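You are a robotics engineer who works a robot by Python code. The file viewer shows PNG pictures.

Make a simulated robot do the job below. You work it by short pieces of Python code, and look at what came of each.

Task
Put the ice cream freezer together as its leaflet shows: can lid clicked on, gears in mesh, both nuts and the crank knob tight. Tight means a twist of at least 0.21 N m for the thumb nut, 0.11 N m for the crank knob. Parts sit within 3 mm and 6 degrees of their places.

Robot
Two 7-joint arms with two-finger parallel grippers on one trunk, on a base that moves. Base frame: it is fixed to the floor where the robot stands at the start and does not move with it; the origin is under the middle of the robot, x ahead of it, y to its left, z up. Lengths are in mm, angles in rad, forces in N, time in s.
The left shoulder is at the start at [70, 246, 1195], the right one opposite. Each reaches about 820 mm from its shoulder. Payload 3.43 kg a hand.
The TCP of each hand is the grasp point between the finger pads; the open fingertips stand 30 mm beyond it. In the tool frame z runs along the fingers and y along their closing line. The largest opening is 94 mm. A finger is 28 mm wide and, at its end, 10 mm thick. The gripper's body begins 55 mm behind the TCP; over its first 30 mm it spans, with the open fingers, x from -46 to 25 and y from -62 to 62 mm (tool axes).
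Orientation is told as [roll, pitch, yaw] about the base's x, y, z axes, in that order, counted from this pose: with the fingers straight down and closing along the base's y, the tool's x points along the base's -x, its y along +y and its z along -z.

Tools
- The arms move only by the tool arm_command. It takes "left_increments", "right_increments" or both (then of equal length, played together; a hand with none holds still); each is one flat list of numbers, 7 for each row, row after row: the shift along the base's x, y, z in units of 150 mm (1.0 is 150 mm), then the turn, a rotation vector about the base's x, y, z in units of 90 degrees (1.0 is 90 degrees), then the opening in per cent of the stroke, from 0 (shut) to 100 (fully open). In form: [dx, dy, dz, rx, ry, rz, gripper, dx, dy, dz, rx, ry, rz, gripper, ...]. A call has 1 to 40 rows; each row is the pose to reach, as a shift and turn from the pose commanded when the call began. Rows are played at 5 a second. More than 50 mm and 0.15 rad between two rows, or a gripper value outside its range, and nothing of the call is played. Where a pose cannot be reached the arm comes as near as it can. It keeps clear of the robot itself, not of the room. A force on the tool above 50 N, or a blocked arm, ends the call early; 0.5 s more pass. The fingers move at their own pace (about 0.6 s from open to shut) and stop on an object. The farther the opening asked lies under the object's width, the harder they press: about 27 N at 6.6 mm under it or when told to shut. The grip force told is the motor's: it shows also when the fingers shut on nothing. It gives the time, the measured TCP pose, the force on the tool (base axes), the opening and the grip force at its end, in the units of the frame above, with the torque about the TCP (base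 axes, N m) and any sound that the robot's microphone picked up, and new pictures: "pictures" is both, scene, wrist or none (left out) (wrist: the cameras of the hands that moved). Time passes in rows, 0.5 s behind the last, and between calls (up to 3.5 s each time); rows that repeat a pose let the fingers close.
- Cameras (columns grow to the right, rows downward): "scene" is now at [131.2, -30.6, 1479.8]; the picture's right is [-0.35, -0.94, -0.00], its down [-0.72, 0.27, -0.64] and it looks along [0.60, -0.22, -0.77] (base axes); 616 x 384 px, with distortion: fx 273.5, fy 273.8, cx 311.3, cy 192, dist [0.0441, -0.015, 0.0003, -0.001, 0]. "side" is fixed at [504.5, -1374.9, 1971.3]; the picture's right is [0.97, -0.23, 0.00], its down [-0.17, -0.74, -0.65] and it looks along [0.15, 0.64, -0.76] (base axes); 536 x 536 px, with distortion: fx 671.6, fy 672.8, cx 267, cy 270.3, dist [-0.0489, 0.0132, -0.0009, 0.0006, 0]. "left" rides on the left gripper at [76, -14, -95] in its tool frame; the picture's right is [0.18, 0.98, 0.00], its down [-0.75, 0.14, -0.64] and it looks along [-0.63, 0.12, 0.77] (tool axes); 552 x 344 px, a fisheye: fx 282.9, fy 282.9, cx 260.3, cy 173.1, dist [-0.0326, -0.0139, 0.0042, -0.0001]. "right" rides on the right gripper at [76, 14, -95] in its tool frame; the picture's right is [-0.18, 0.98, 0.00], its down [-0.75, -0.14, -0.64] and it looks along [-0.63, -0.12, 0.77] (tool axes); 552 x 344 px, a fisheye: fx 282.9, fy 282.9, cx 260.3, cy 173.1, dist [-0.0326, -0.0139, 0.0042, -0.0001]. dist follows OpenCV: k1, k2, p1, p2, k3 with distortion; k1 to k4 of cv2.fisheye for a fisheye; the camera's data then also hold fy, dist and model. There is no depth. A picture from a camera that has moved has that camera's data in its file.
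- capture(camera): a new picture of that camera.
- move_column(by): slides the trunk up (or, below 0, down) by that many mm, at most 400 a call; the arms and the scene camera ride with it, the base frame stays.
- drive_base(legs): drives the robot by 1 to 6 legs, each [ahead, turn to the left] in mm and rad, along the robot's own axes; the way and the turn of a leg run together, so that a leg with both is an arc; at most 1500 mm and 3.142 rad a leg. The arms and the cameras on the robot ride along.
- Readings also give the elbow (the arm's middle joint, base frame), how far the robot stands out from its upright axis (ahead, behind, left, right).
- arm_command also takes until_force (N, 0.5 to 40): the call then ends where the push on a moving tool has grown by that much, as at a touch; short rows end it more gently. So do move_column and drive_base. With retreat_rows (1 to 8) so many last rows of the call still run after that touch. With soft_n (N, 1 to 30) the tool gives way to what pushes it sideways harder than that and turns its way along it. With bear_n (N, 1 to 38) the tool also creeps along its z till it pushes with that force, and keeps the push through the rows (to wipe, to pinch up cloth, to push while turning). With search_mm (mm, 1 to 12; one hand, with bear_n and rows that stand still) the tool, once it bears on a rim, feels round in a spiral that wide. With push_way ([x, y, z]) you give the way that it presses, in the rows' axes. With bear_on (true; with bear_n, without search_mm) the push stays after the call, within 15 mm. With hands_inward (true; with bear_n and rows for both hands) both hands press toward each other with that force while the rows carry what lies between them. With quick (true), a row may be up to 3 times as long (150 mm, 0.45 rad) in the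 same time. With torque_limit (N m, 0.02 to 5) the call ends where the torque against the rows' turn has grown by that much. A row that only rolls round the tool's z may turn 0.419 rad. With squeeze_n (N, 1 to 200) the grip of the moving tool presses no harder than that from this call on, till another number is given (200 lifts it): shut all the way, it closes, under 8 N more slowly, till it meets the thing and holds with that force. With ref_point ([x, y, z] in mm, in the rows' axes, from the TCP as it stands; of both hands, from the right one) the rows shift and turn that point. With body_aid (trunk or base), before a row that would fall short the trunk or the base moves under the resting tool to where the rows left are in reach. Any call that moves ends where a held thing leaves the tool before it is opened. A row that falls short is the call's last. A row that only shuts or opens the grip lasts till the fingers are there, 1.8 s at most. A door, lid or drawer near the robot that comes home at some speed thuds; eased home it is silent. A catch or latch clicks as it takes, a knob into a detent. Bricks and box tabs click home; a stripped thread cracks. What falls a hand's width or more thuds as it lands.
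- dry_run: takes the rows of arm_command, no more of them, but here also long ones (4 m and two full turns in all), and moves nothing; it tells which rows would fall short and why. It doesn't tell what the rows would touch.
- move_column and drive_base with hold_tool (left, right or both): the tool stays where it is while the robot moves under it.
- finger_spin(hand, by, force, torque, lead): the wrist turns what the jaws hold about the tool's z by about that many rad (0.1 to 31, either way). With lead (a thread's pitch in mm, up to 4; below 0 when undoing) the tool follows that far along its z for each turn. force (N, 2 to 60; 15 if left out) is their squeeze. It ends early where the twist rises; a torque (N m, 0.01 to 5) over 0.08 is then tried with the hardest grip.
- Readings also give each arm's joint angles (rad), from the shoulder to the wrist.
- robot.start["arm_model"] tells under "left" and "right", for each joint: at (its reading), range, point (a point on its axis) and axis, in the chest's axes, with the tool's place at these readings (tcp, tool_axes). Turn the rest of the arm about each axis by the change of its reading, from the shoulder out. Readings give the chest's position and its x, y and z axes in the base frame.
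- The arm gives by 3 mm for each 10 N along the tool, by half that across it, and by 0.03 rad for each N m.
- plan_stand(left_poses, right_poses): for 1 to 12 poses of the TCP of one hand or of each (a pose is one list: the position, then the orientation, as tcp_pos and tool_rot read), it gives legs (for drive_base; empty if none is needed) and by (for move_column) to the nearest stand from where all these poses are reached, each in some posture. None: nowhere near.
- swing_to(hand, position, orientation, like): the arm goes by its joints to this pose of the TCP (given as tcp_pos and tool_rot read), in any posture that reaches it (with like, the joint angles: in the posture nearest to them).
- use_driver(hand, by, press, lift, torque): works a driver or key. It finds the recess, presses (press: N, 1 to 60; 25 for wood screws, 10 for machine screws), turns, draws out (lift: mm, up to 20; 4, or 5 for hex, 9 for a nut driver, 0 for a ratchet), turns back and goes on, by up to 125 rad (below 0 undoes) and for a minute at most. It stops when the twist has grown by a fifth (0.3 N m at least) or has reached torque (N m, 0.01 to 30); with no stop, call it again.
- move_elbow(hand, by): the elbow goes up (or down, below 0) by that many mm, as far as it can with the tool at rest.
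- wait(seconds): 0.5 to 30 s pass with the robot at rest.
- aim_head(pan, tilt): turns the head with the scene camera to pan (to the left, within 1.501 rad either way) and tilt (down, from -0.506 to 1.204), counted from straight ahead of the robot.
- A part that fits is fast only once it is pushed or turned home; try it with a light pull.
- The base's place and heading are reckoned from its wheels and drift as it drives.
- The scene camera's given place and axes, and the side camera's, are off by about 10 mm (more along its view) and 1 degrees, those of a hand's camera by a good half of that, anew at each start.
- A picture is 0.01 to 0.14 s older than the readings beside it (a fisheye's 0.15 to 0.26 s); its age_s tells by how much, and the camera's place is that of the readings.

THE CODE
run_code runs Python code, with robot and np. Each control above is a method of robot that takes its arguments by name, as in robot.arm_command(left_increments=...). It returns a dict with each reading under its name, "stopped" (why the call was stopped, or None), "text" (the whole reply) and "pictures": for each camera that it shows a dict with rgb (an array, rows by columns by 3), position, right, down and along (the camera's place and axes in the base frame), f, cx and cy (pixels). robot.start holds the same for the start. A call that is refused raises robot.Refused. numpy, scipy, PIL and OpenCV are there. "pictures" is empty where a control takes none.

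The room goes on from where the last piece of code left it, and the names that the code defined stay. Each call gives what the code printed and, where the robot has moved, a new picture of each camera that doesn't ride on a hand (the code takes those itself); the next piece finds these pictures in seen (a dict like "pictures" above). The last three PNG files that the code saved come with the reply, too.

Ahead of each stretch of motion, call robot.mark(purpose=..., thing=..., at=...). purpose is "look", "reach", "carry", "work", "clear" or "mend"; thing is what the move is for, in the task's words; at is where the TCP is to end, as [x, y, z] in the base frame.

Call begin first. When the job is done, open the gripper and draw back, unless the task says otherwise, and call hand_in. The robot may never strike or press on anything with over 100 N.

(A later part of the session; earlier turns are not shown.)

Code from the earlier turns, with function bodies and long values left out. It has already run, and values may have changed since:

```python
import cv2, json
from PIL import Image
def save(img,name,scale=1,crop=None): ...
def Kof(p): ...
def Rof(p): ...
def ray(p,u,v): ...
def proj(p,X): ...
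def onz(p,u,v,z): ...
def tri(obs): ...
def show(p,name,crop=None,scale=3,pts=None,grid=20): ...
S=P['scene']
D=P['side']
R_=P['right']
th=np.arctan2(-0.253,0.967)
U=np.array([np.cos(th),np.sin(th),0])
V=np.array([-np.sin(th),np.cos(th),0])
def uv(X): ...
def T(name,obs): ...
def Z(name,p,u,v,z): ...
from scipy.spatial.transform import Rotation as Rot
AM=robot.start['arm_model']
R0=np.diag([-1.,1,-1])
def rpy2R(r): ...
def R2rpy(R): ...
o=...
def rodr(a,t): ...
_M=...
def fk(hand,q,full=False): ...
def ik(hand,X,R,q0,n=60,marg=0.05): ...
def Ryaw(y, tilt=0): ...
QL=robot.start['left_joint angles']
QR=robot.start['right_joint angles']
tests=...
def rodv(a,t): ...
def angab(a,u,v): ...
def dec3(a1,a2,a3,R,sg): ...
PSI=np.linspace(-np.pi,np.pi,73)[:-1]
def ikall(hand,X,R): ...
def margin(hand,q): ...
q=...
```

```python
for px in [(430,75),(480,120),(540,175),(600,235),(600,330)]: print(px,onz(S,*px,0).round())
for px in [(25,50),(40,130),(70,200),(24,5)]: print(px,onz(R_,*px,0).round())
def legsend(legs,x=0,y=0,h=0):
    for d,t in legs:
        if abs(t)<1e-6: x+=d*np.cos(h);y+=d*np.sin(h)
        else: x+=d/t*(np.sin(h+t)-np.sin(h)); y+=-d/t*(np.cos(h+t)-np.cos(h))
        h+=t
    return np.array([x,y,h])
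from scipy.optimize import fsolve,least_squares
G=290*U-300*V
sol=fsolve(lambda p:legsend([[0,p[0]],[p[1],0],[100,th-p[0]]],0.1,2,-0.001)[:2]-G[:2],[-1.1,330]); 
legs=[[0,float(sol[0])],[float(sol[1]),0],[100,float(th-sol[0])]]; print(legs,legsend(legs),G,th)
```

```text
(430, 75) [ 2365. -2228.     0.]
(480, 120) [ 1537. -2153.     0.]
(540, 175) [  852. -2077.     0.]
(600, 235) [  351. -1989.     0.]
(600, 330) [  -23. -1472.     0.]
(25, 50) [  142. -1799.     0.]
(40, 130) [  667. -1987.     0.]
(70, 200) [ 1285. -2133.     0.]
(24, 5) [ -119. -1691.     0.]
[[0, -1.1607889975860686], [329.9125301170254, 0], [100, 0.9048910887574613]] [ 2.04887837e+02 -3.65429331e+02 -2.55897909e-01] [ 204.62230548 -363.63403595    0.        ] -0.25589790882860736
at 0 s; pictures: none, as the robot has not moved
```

```python
robot.mark(purpose='reach',thing='ice cream freezer parts on the table',at=[672,-510,1208])
o=robot.drive_base(legs=legs); print(o['text'])
ST=o
def cap(c): return robot.capture(camera=c)['pictures'][c]
P1={c:cap(c) for c in ['scene','side','left','right']}
show(P1['left'],'a.png',scale=2);show(P1['right'],'b.png',scale=2);show(P1['scene'],'c.png',scale=2)
```

```text
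time_s: 7.5
left_tcp_pos: [680.3, -517.6, 1207.5]
left_tool_rot: [0.001, -0.001, -0.277]
left_ft_force: [-0.7, 0.0, 0.5]
left_ft_torque: [0.06, -0.04, 0.0]
left_gripper_width: 94.2
left_gripper_force: 0.1
left_joint angles: [2.58, -0.084, 0.763, 1.276, 0.18, -1.676, 1.274]
left_elbow: [508.4, -233.6, 1427.2]
right_tcp_pos: [423.4, -910.6, 1138.9]
right_tool_rot: [0.0, 0.001, -0.276]
right_ft_force: [-0.1, 0.5, -0.1]
right_ft_torque: [0.0, -0.01, 0.03]
right_gripper_width: 94.2
right_gripper_force: 0.0
right_joint angles: [2.916, -0.099, -0.787, 2.025, 0.604, -1.223, -0.565]
right_elbow: [299.3, -635.8, 1473.4]
trunk travel left (down, up): [-775.0, 65.0]
robot x, y, heading: [216.4, -359.9, -0.273]
stands out: [543.0, 272.0, 309.0, 534.0]
chest position: [216.2, -362.0, 1195.3]
chest axes: [[0.9621, -0.2728, 0.0002], [0.2728, 0.9621, 0.0007], [-0.0004, -0.0006, 1.0]]
head pan, tilt: [-0.36, 0.876]
at 8 s; pictures: scene, side, a.png, b.png, c.png
```

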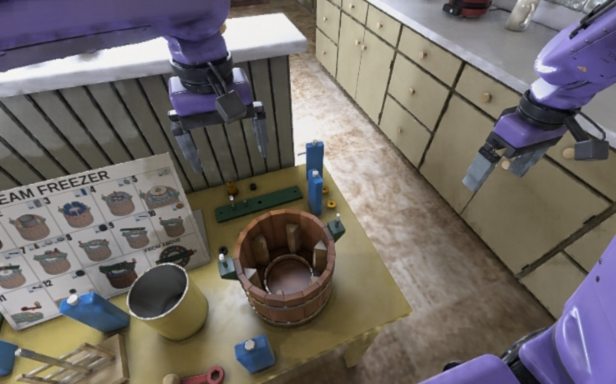

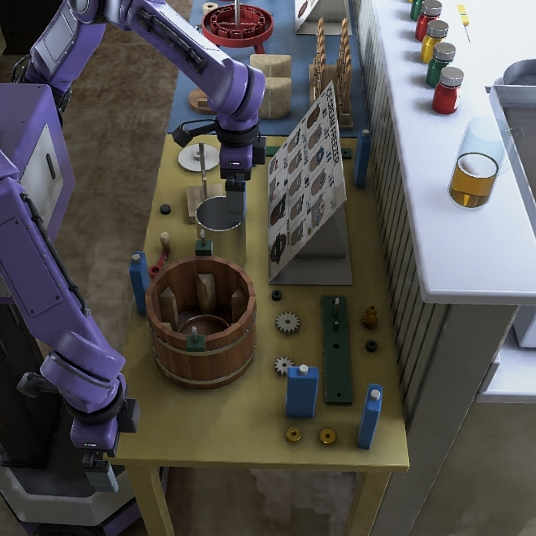

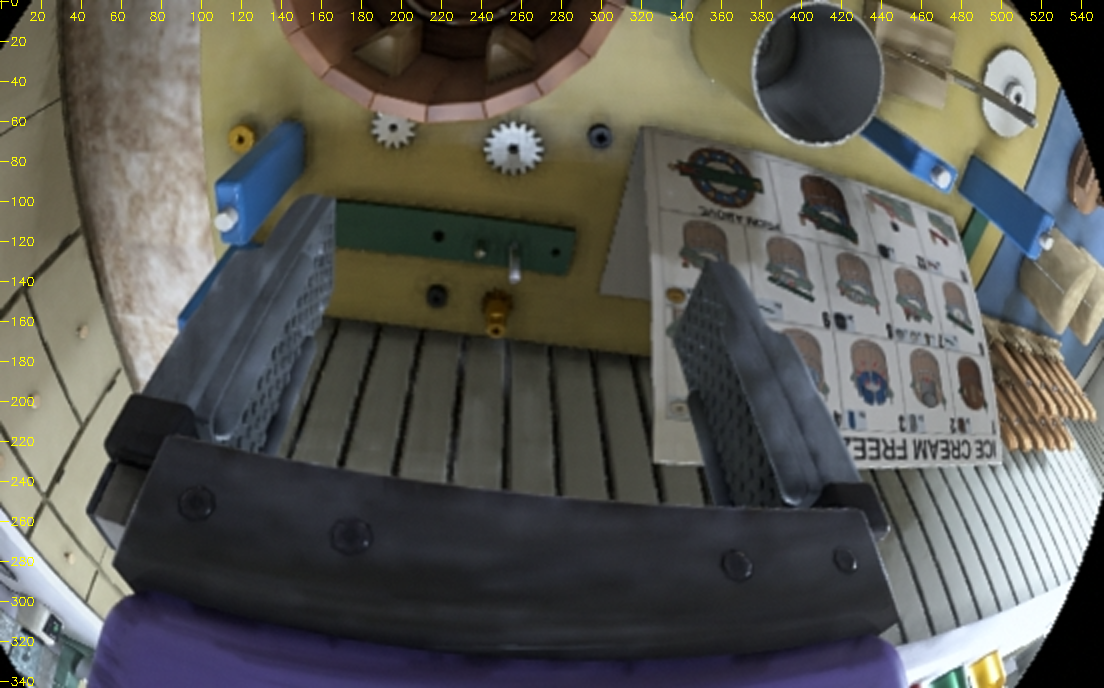

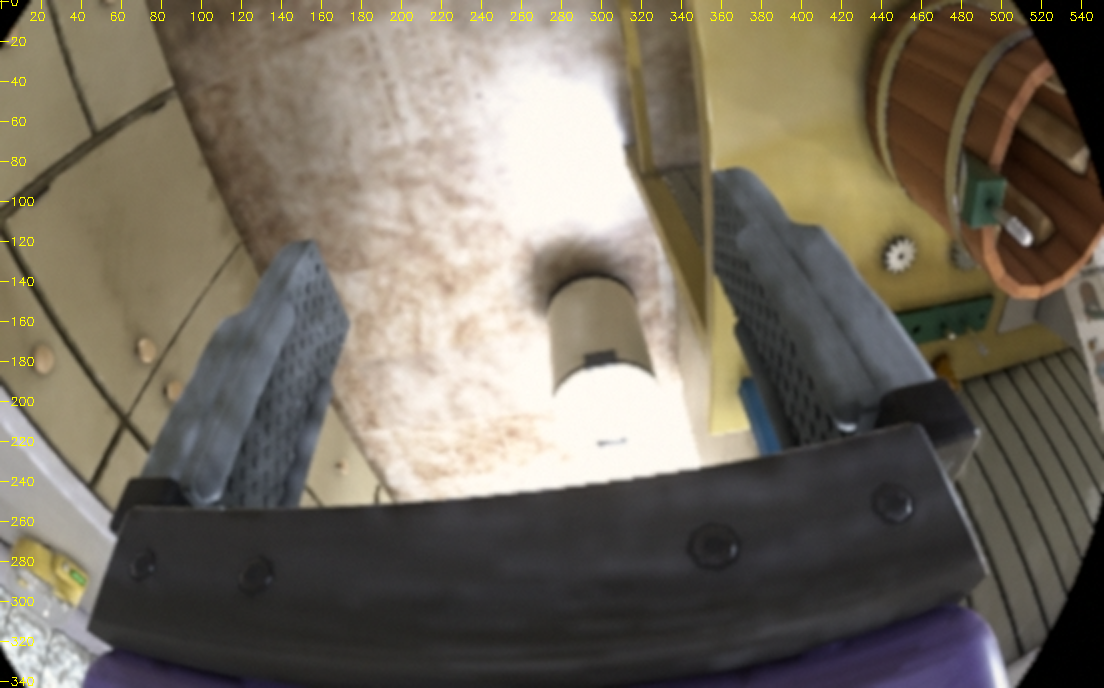

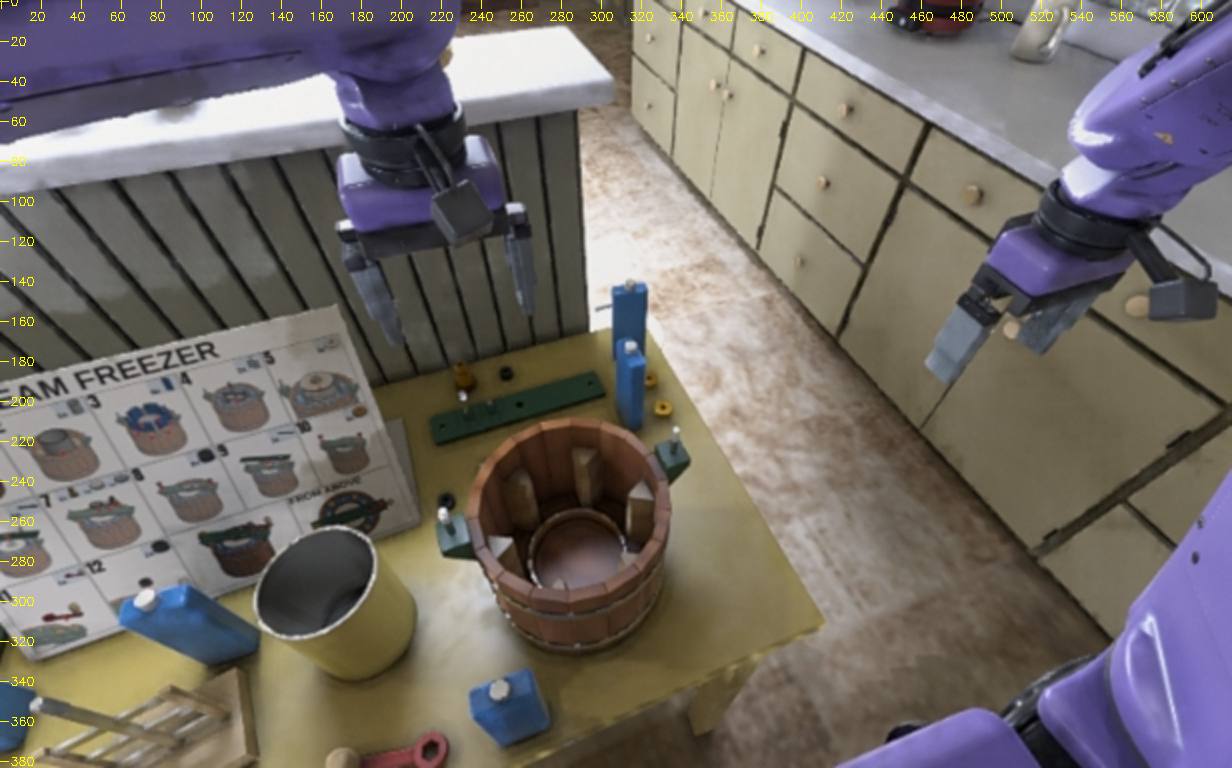

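```python
RW=np.array([U,V,[0,0,1.]]).T   # table axes -> base
def W(u,v=None,z=None):
    p=np.array([u,v,z],float) if v is not None else np.array(u,float)
    return RW@p
def toW(X): return RW.T@np.array(X,float)
def RT(yaw=0,tilt=0,tdir=0):
    # tool orientation in table axes; fingers lean by tilt toward direction tdir
    ax=np.array([np.sin(tdir),-np.cos(tdir),0.]); return rodr(ax,tilt)@rodr(np.array([0,0,1.]),yaw)@R0
GR={'left':100.,'right':100.}
def pose(h,st=None):
    st=st or ST; return toW(st[h+'_tcp_pos']),RW.T@rpy2R(st[h+'_tool_rot'])
def rv(R): return Rot.from_matrix(R).as_rotvec()
def path(h,wps,v=42.,w=0.14,blend=30.,ease=True):
    # wps: list of (pos,R,grip); None keeps.  returns dense samples and cost
    p,R=pose(h); g=GR[h]; Ps=[p];Rs=[R];Gs=[g];Vs=[]
    for wp in wps:
        p=np.array(wp[0],float) if wp[0] is not None else p
        R=wp[1] if len(wp)>1 and wp[1] is not None else R
        g=wp[2] if len(wp)>2 and wp[2] is not None else g
        Ps.append(p);Rs.append(R);Gs.append(g);Vs.append(wp[3] if len(wp)>3 else v)
    out=[];prev=np.zeros(3)
    for i in range(len(wps)):
        d=rv(Rs[i+1]@Rs[i].T); c=max(np.linalg.norm(Ps[i+1]-Ps[i])/Vs[i],np.linalg.norm(d)/w,1e-3); n=max(int(c*40),2)
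        for s in np.arange(1 if i else 0,n+1)/n:
            r=rv(Rot.from_rotvec(d*s).as_matrix()@Rs[i]@Rs[0].T); a=np.linalg.norm(r)
            if a>1e-6:
                r2=r*(a-2*np.pi)/a
                if np.linalg.norm(r2-prev)<np.linalg.norm(r-prev): r=r2
            prev=r; out.append(np.r_[Ps[i]+(Ps[i+1]-Ps[i])*s-Ps[0],r,Gs[i]+(Gs[i+1]-Gs[i])*s])
    return np.array(out)
def torows(A,n=None,sm=1.6):
    k=int(sm*40)
    if k>1:
        B=np.vstack([np.repeat(A[:1],k,0),A,np.repeat(A[-1:],k,0)]); ker=np.ones(k)/k
        A=np.stack([np.convolve(B[:,j],ker,'valid') for j in range(7)],1)
    n0=int(np.ceil((len(A)-1)/40)); n=max(n or 0,n0)
    idx=np.linspace(0,len(A)-1,n+1)[1:]
    return np.stack([np.interp(idx,np.arange(len(A)),A[:,j]) for j in range(7)],1)
def flat(rows):
    r=np.c_[rows[:,:3]@RW.T/150,rows[:,3:6]@RW.T/(np.pi/2),np.clip(rows[:,6],0,100)]
    return [float(x) for x in r.ravel()]
def rep(o,hs=('left','right')):
    s='t=%.0f stopped=%s'%(o['time_s'],o['stopped'])
    for h in hs:
        p,R=pose(h,o); s+='\n %s p=%s rpy=%s F=%s T=%s w=%.1f gf=%.1f q=%s'%(h,p.round(1),R2rpy(R).round(3),toW(o[h+'_ft_force']).round(1),toW(o[h+'_ft_torque']).round(2),o[h+'_gripper_width'],o[h+'_gripper_force'],np.round(o[h+'_joint angles'],2))
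    known=('time_s','left_','right_','trunk travel','robot x','stands out','chest ','head pan')
    ex=[l for l in o['text'].split('\n') if not l.startswith(known) or l.split(':')[0] not in o]
    ex+=[l for l in o['text'].split('\n') if l.startswith(('left_','right_')) and not any(k in l.split(':')[0] for k in ('tcp_pos','tool_rot','ft_force','ft_torque','gripper_width','gripper_force','joint angles','elbow'))]
    print(s+('\n '+' | '.join(ex) if ex else ''))
def build(left=None,right=None,hold=0,sm=1.6,**pk):
    As={h:path(h,w,**pk) for h,w in (('left',left),('right',right)) if w is not None}
    n=max(len(torows(A,sm=sm)) for A in As.values())
    rows={h:torows(A,n,sm) for h,A in As.items()}
    if hold: rows={h:np.vstack([r]+[r[-1:]]*hold) for h,r in rows.items()}
    return rows
def play(rows,check=True,quiet=False,**kw):
    global ST
    args={h+'_increments':flat(r) for h,r in rows.items()}
    if check:
        d=robot.dry_run(**args)
        if check=='only' : print(len(list(rows.values())[0]),d['text']); return d
        if 'short' in d['text'] and 'no row' not in d['text'].lower() and 'none' not in d['text'].lower():
            print('DRY',d['text']); raise RuntimeError('dry run')
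    o=robot.arm_command(**args,**kw); ST=o
    for h,r in rows.items(): GR[h]=float(np.clip(r[-1,6],0,100))
    if not quiet: rep(o,list(rows))
    return o
def mark(purpose,thing,p): robot.mark(purpose=purpose,thing=thing,at=[float(x) for x in W(p)])
print(pose('left'),pose('right'))
Rl=RT(-0.1,np.radians(25)); camp=np.array([705,30,1095.]); tcp=camp-Rl@np.array([76,-14,-95.]); print(tcp)
rows=build(left=[([790,-150,1160],None),(tcp,Rl)])
d=play(rows,check='only'); print(d.keys())
```

```text
(array([ 789.15889095, -328.55151016, 1207.5       ]), array([[-9.99776859e-01,  2.10995148e-02,  1.02087721e-03],
       [ 2.11005145e-02,  9.99776880e-01,  9.78676681e-04],
       [-9.99999833e-04,  9.99999333e-04, -9.99999000e-01]])) (array([ 640.09834948, -773.77905308, 1138.9       ]), array([[-9.99797460e-01,  2.01007373e-02, -9.99797793e-04],
       [ 2.01007273e-02,  9.99797960e-01,  2.01007340e-05],
       [ 9.99999833e-04,  2.71050543e-20, -9.99999500e-01]]))
[ 814.95073386   36.34271865 1041.44996692]
12 every row is in reach
dict_keys(['stopped', 'text', 'every row is in reach', 'pictures'])
at 8 s; pictures: scene, side
```

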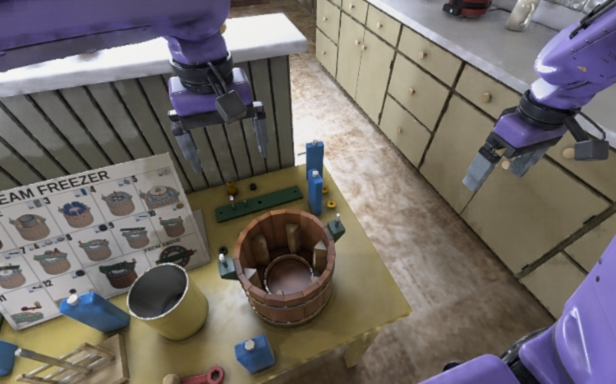

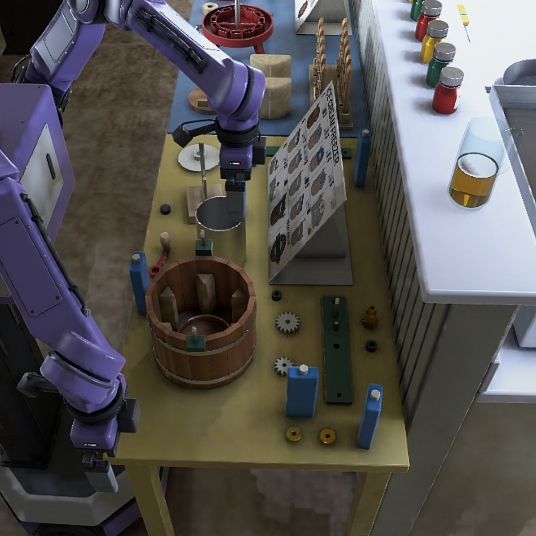

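```python
def play(rows,check=True,quiet=False,**kw):
    global ST
    args={h+'_increments':flat(r) for h,r in rows.items()}
    if check:
        d=robot.dry_run(**args)
        if check=='only' : print(len(list(rows.values())[0]),d['text']); return d
        if 'every row is in reach' not in d['text']:
            print('DRY',d['text']); raise RuntimeError('dry run')
    o=robot.arm_command(**args,**kw); ST=o
    for h,r in rows.items(): GR[h]=float(np.clip(r[-1,6],0,100))
    if not quiet: rep(o,list(rows))
    return o
PICS=[]
def cap(c):
    r=robot.capture(camera=c); p=r['pictures'][c]; p['cam']=c; p['st']={k:v for k,v in ST.items() if k not in('pictures','text')}; p['id']=len(PICS); PICS.append(p); return p
def virt(p,origin,ex,ey,w,h,s):
    # rectify a plane patch (table coords)
    gx,gy=np.meshgrid(np.arange(int(w*s))/s,np.arange(int(h*s))/s)
    X=np.array(origin,float)+gx[...,None]*np.array(ex)+gy[...,None]*np.array(ey)
    q=proj(p,X.reshape(-1,3)@RW.T).reshape(gx.shape+(2,)).astype(np.float32)
    return cv2.remap(p['rgb'],q[...,0],q[...,1],cv2.INTER_CUBIC)
mark('look','leaflet',tcp)
play(rows)
A1=cap('left')
ey=np.array([-163,0,-250.]);ey/=np.linalg.norm(ey)
Image.fromarray(virt(A1,[975,205,1058],[0,-1,0],ey,440,320,3)).save('a.png')
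show(A1,'b.png',scale=2)
```

```text
t=11 stopped=None
 left p=[ 813.6   36.  1040.3] rpy=[ 0.044 -0.434 -0.11 ] F=[ 0.2 -0.1 -0.2] T=[-0.01  0.02 -0.01] w=94.2 gf=0.1 q=[ 2.86  0.74  0.03  2.08 -1.09 -0.68  0.78]
 left joints allow a turn about the tool's z of: [4.014, -4.014]
at 11 s; pictures: scene, side, a.png, b.png
```

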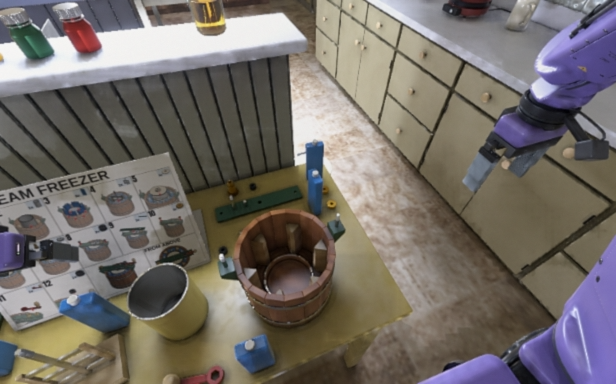

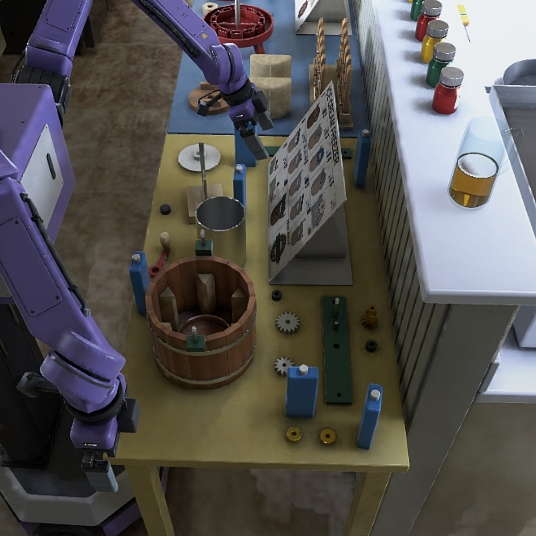

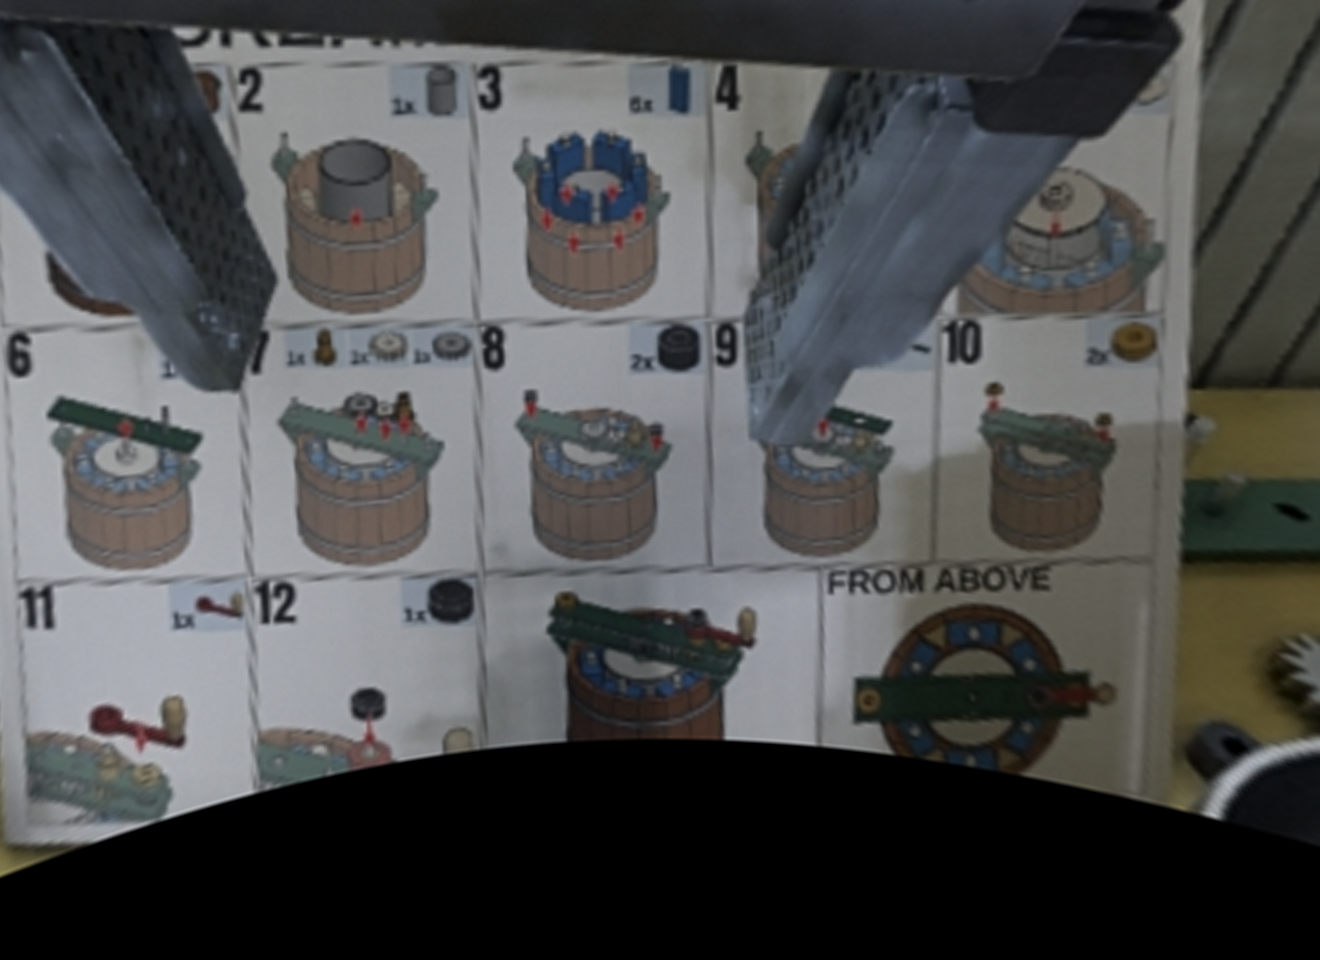

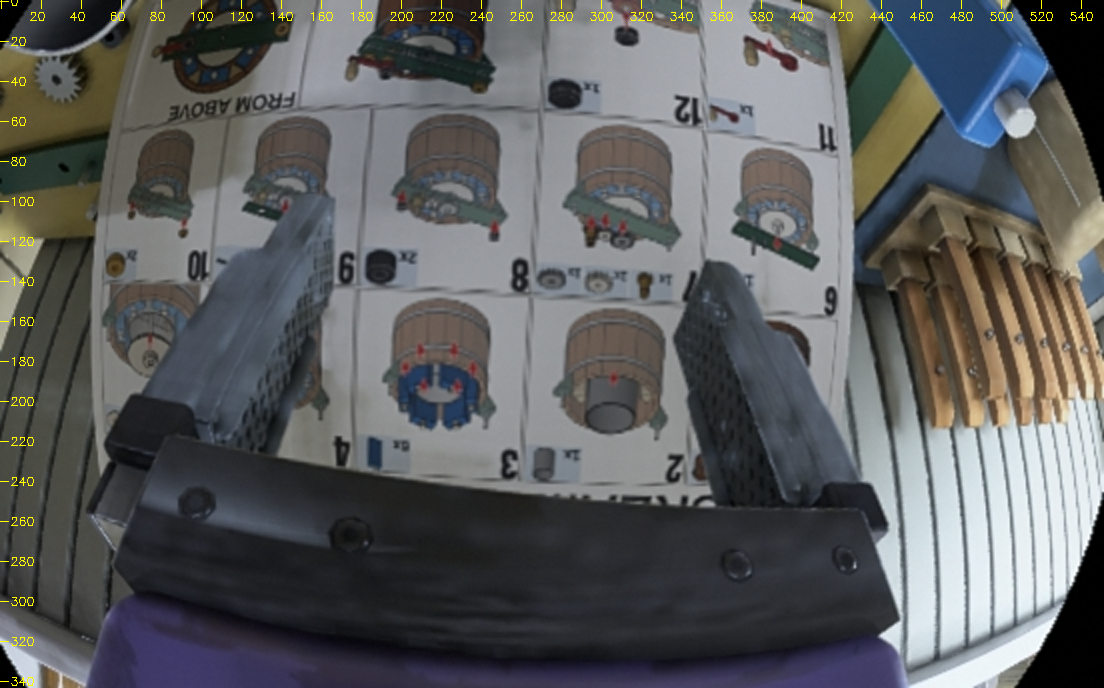

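```python
def capavg(c,n=4):
    p=cap(c); acc=p['rgb'].astype(float)
    for i in range(n-1): acc+=robot.capture(camera=c)['pictures'][c]['rgb']
    p['rgb']=(acc/n).round().astype(np.uint8); return p
A1=capavg('left',5)
def gam(a,g=0.75): return (255*(a/255.)**g).astype(np.uint8)
O=np.array([975,205,1058.])
Image.fromarray(gam(virt(A1,O+ey*100,[0,-1,0],ey,240,95,6))).save('a.png')
Image.fromarray(gam(virt(A1,O+ey*185+[0,-165,0],[0,-1,0],ey,230,80,6))).save('b.png')
Image.fromarray(gam(virt(A1,O+ey*185,[0,-1,0],ey,170,95,7))).save('c.png')
```

```text
at 11 s; pictures: a.png, b.png, c.png
```

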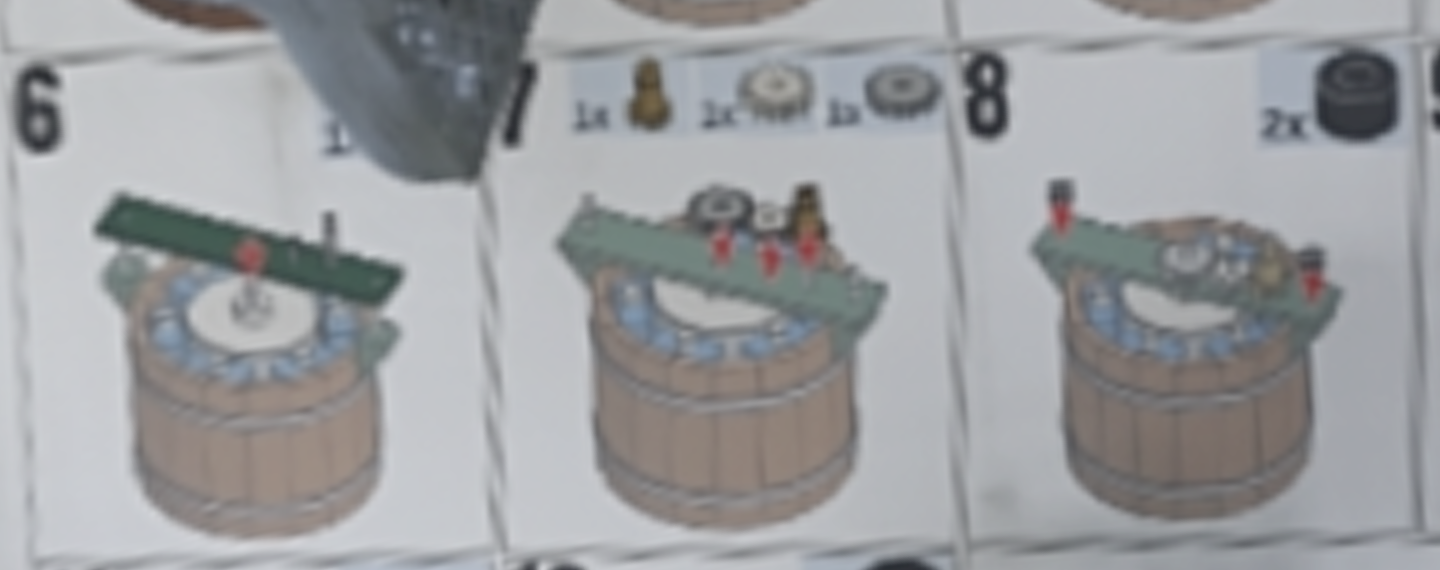

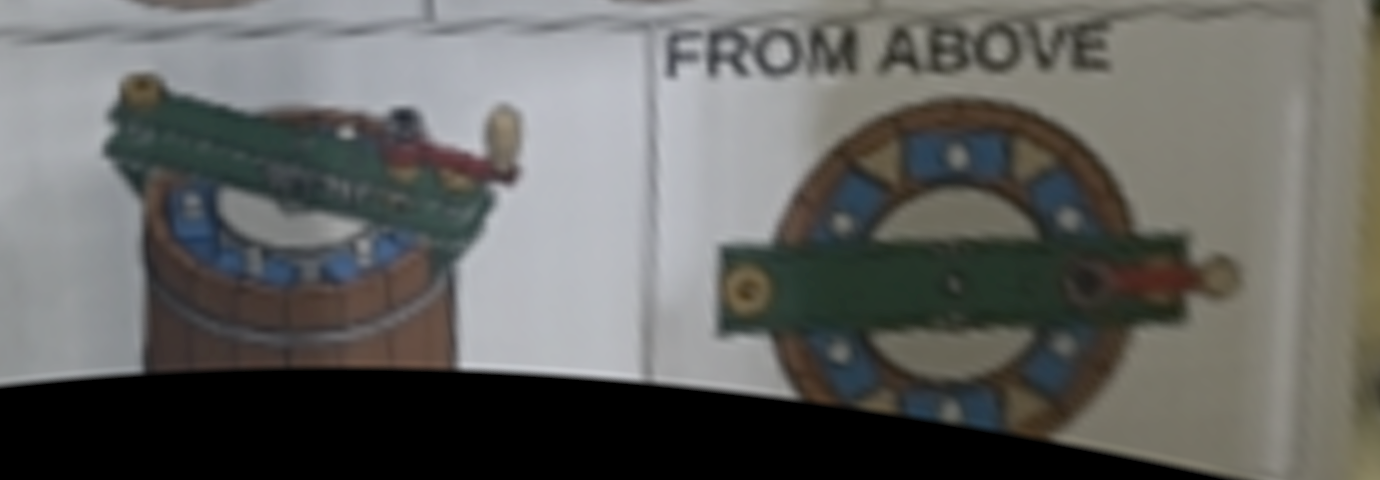

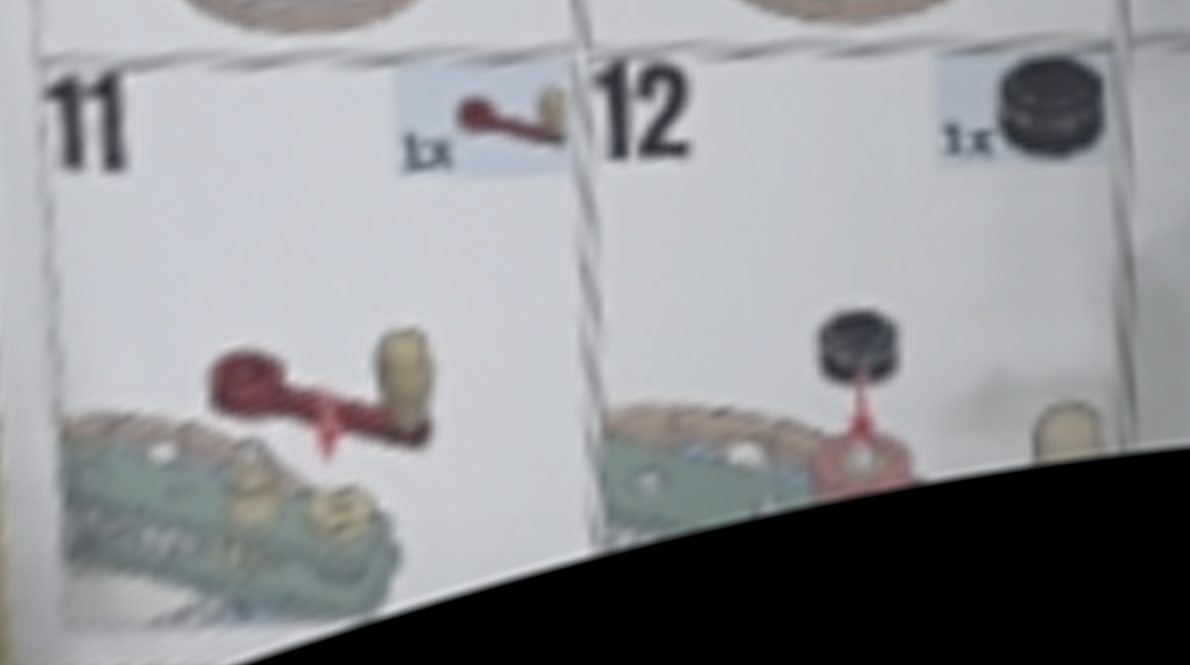

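```python
Rl=RT(-0.25,np.radians(14)); camp=np.array([700,-85,1105.]); tcp=camp-Rl@np.array([76,-14,-95.]); print(tcp)
mark('look','leaflet',tcp)
play(build(left=[(tcp,Rl)]))
A2=capavg('left',5)
Image.fromarray(gam(virt(A2,O+[0,-150,0],[0,-1,0],ey,270,300,4))).save('a.png')
show(A2,'b.png',scale=2)
S1=capavg('scene',6); D1=capavg('side',6)
show(S1,'c.png',(110,120,370,384),4)
```

```text
[ 797.79335037  -90.237927   1031.47432595]
t=12 stopped=None
 left p=[ 799.3  -91.1 1031.8] rpy=[ 0.062 -0.236 -0.256] F=[-0.6  0.4 -0.1] T=[ 0.   -0.01 -0.01] w=94.2 gf=0.1 q=[ 2.63  0.48  0.37  2.04 -0.8  -0.84  0.84]
 left joints allow a turn about the tool's z of: [4.189, -3.316]
at 12 s; pictures: scene, side, a.png, b.png, c.png
```

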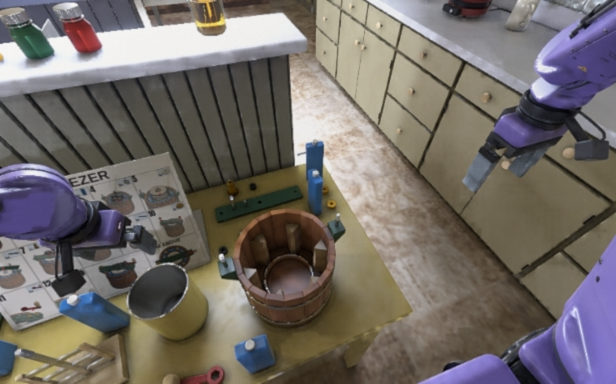

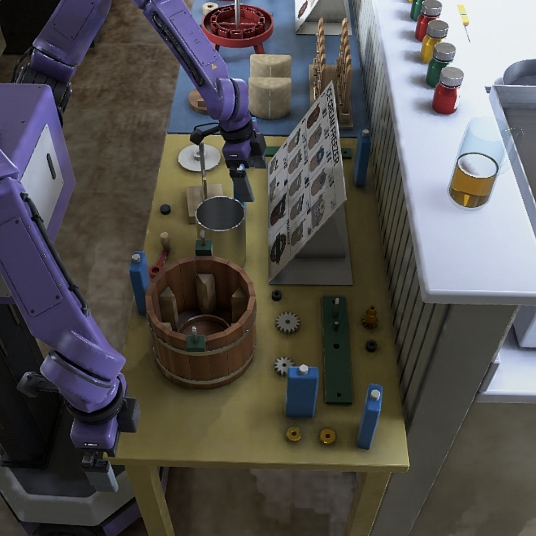

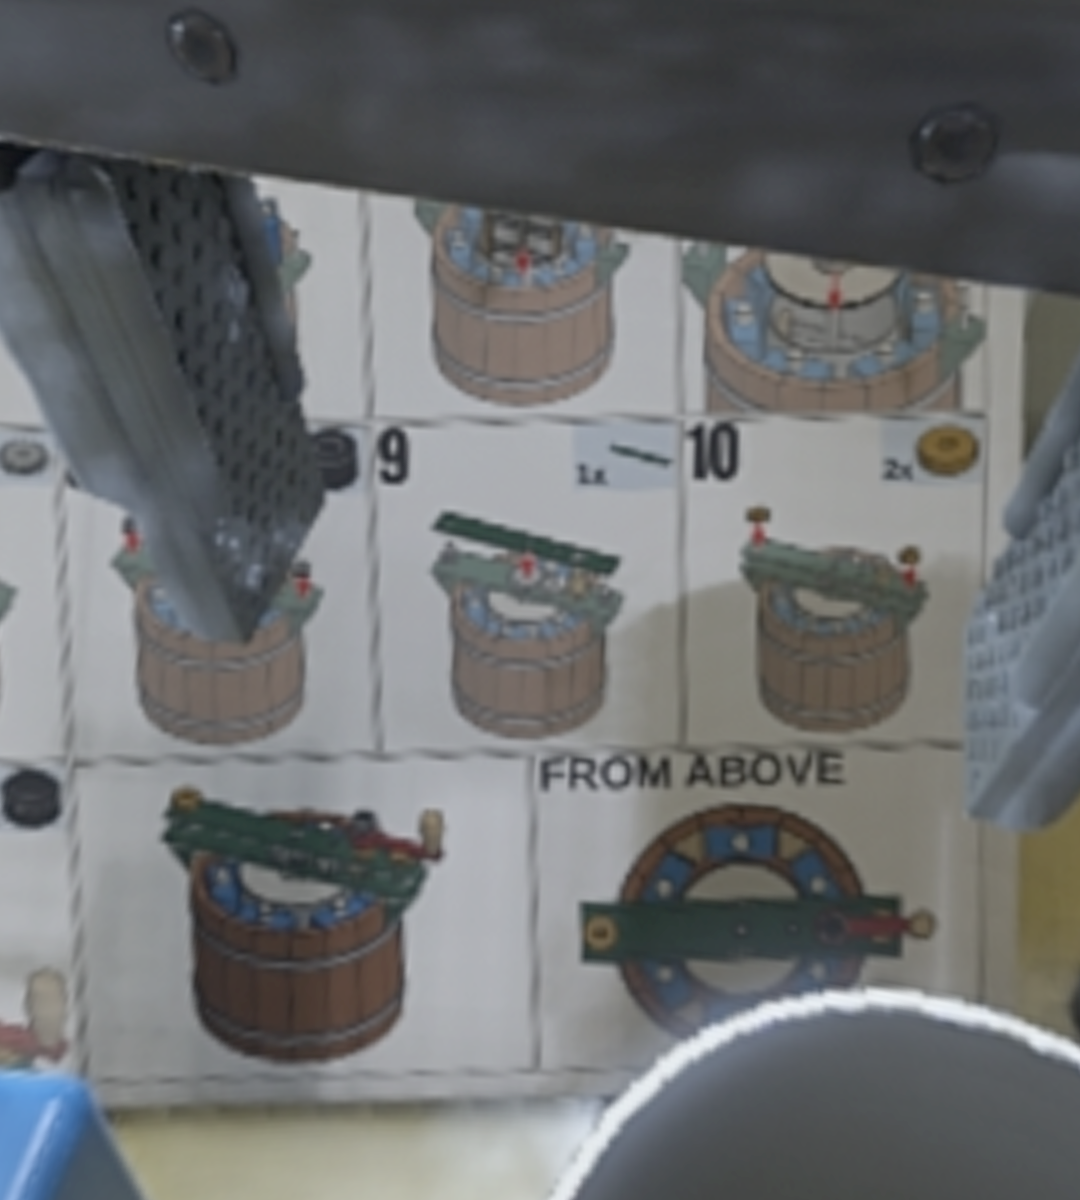

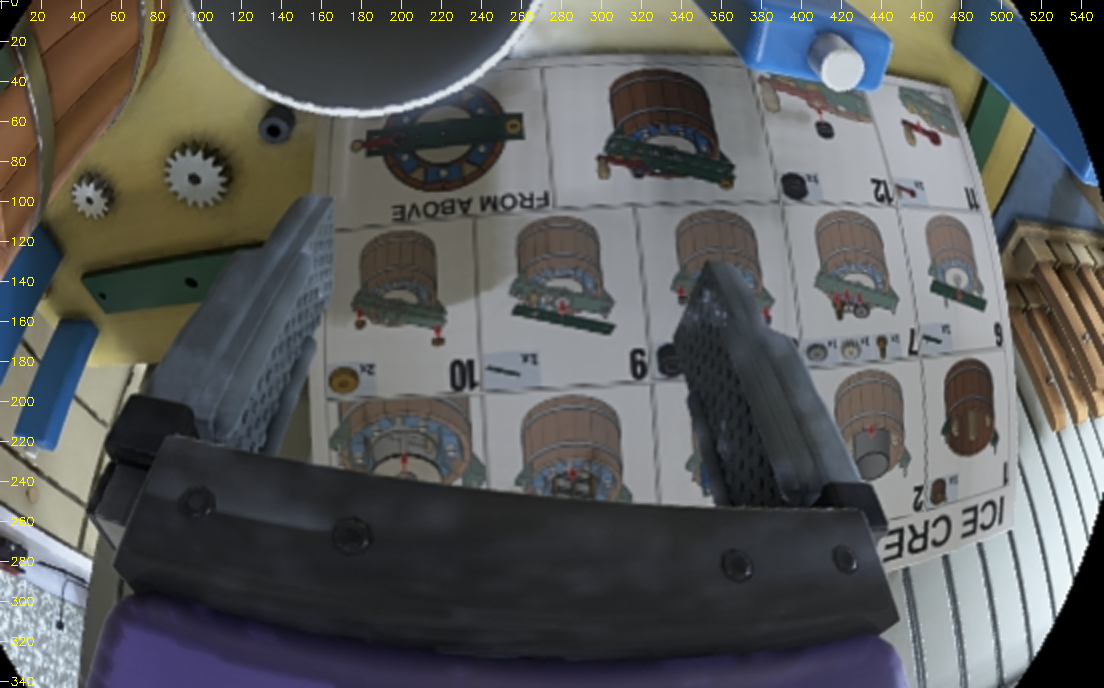

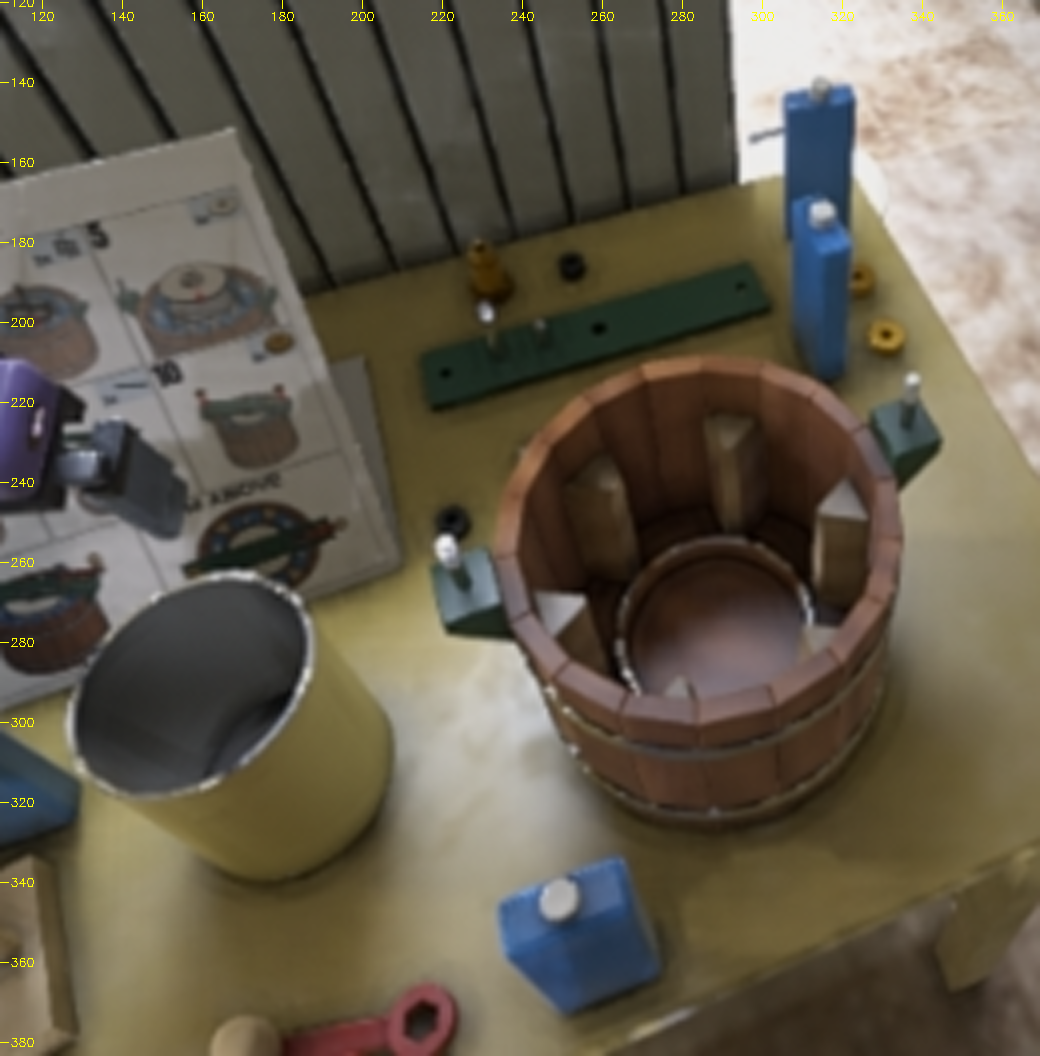

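```python
Rc=RT(np.radians(-30))
mark('reach','can',[739,-99,1020])
play(build(left=[([739,-99,1020],Rc,50)]))
A3=capavg('left',4)
show(A3,'a.png',scale=2.5)
show(P1['left'],'b.png',(80,0,330,190),5)
show(A2,'c.png',(0,0,250,230),5)
```

```text
t=14 stopped=None
 left p=[ 740.7  -97.9 1020.5] rpy=[ 0.    -0.002 -0.521] F=[-0.4 -0.8  0.2] T=[-0.    0.01  0.  ] w=47.2 gf=0.1 q=[ 2.59  0.57  0.44  2.09 -0.62 -1.1   0.6 ]
 left joints allow a turn about the tool's z of: [4.014, -3.491]
at 14 s; pictures: scene, side, a.png, b.png, c.png
```

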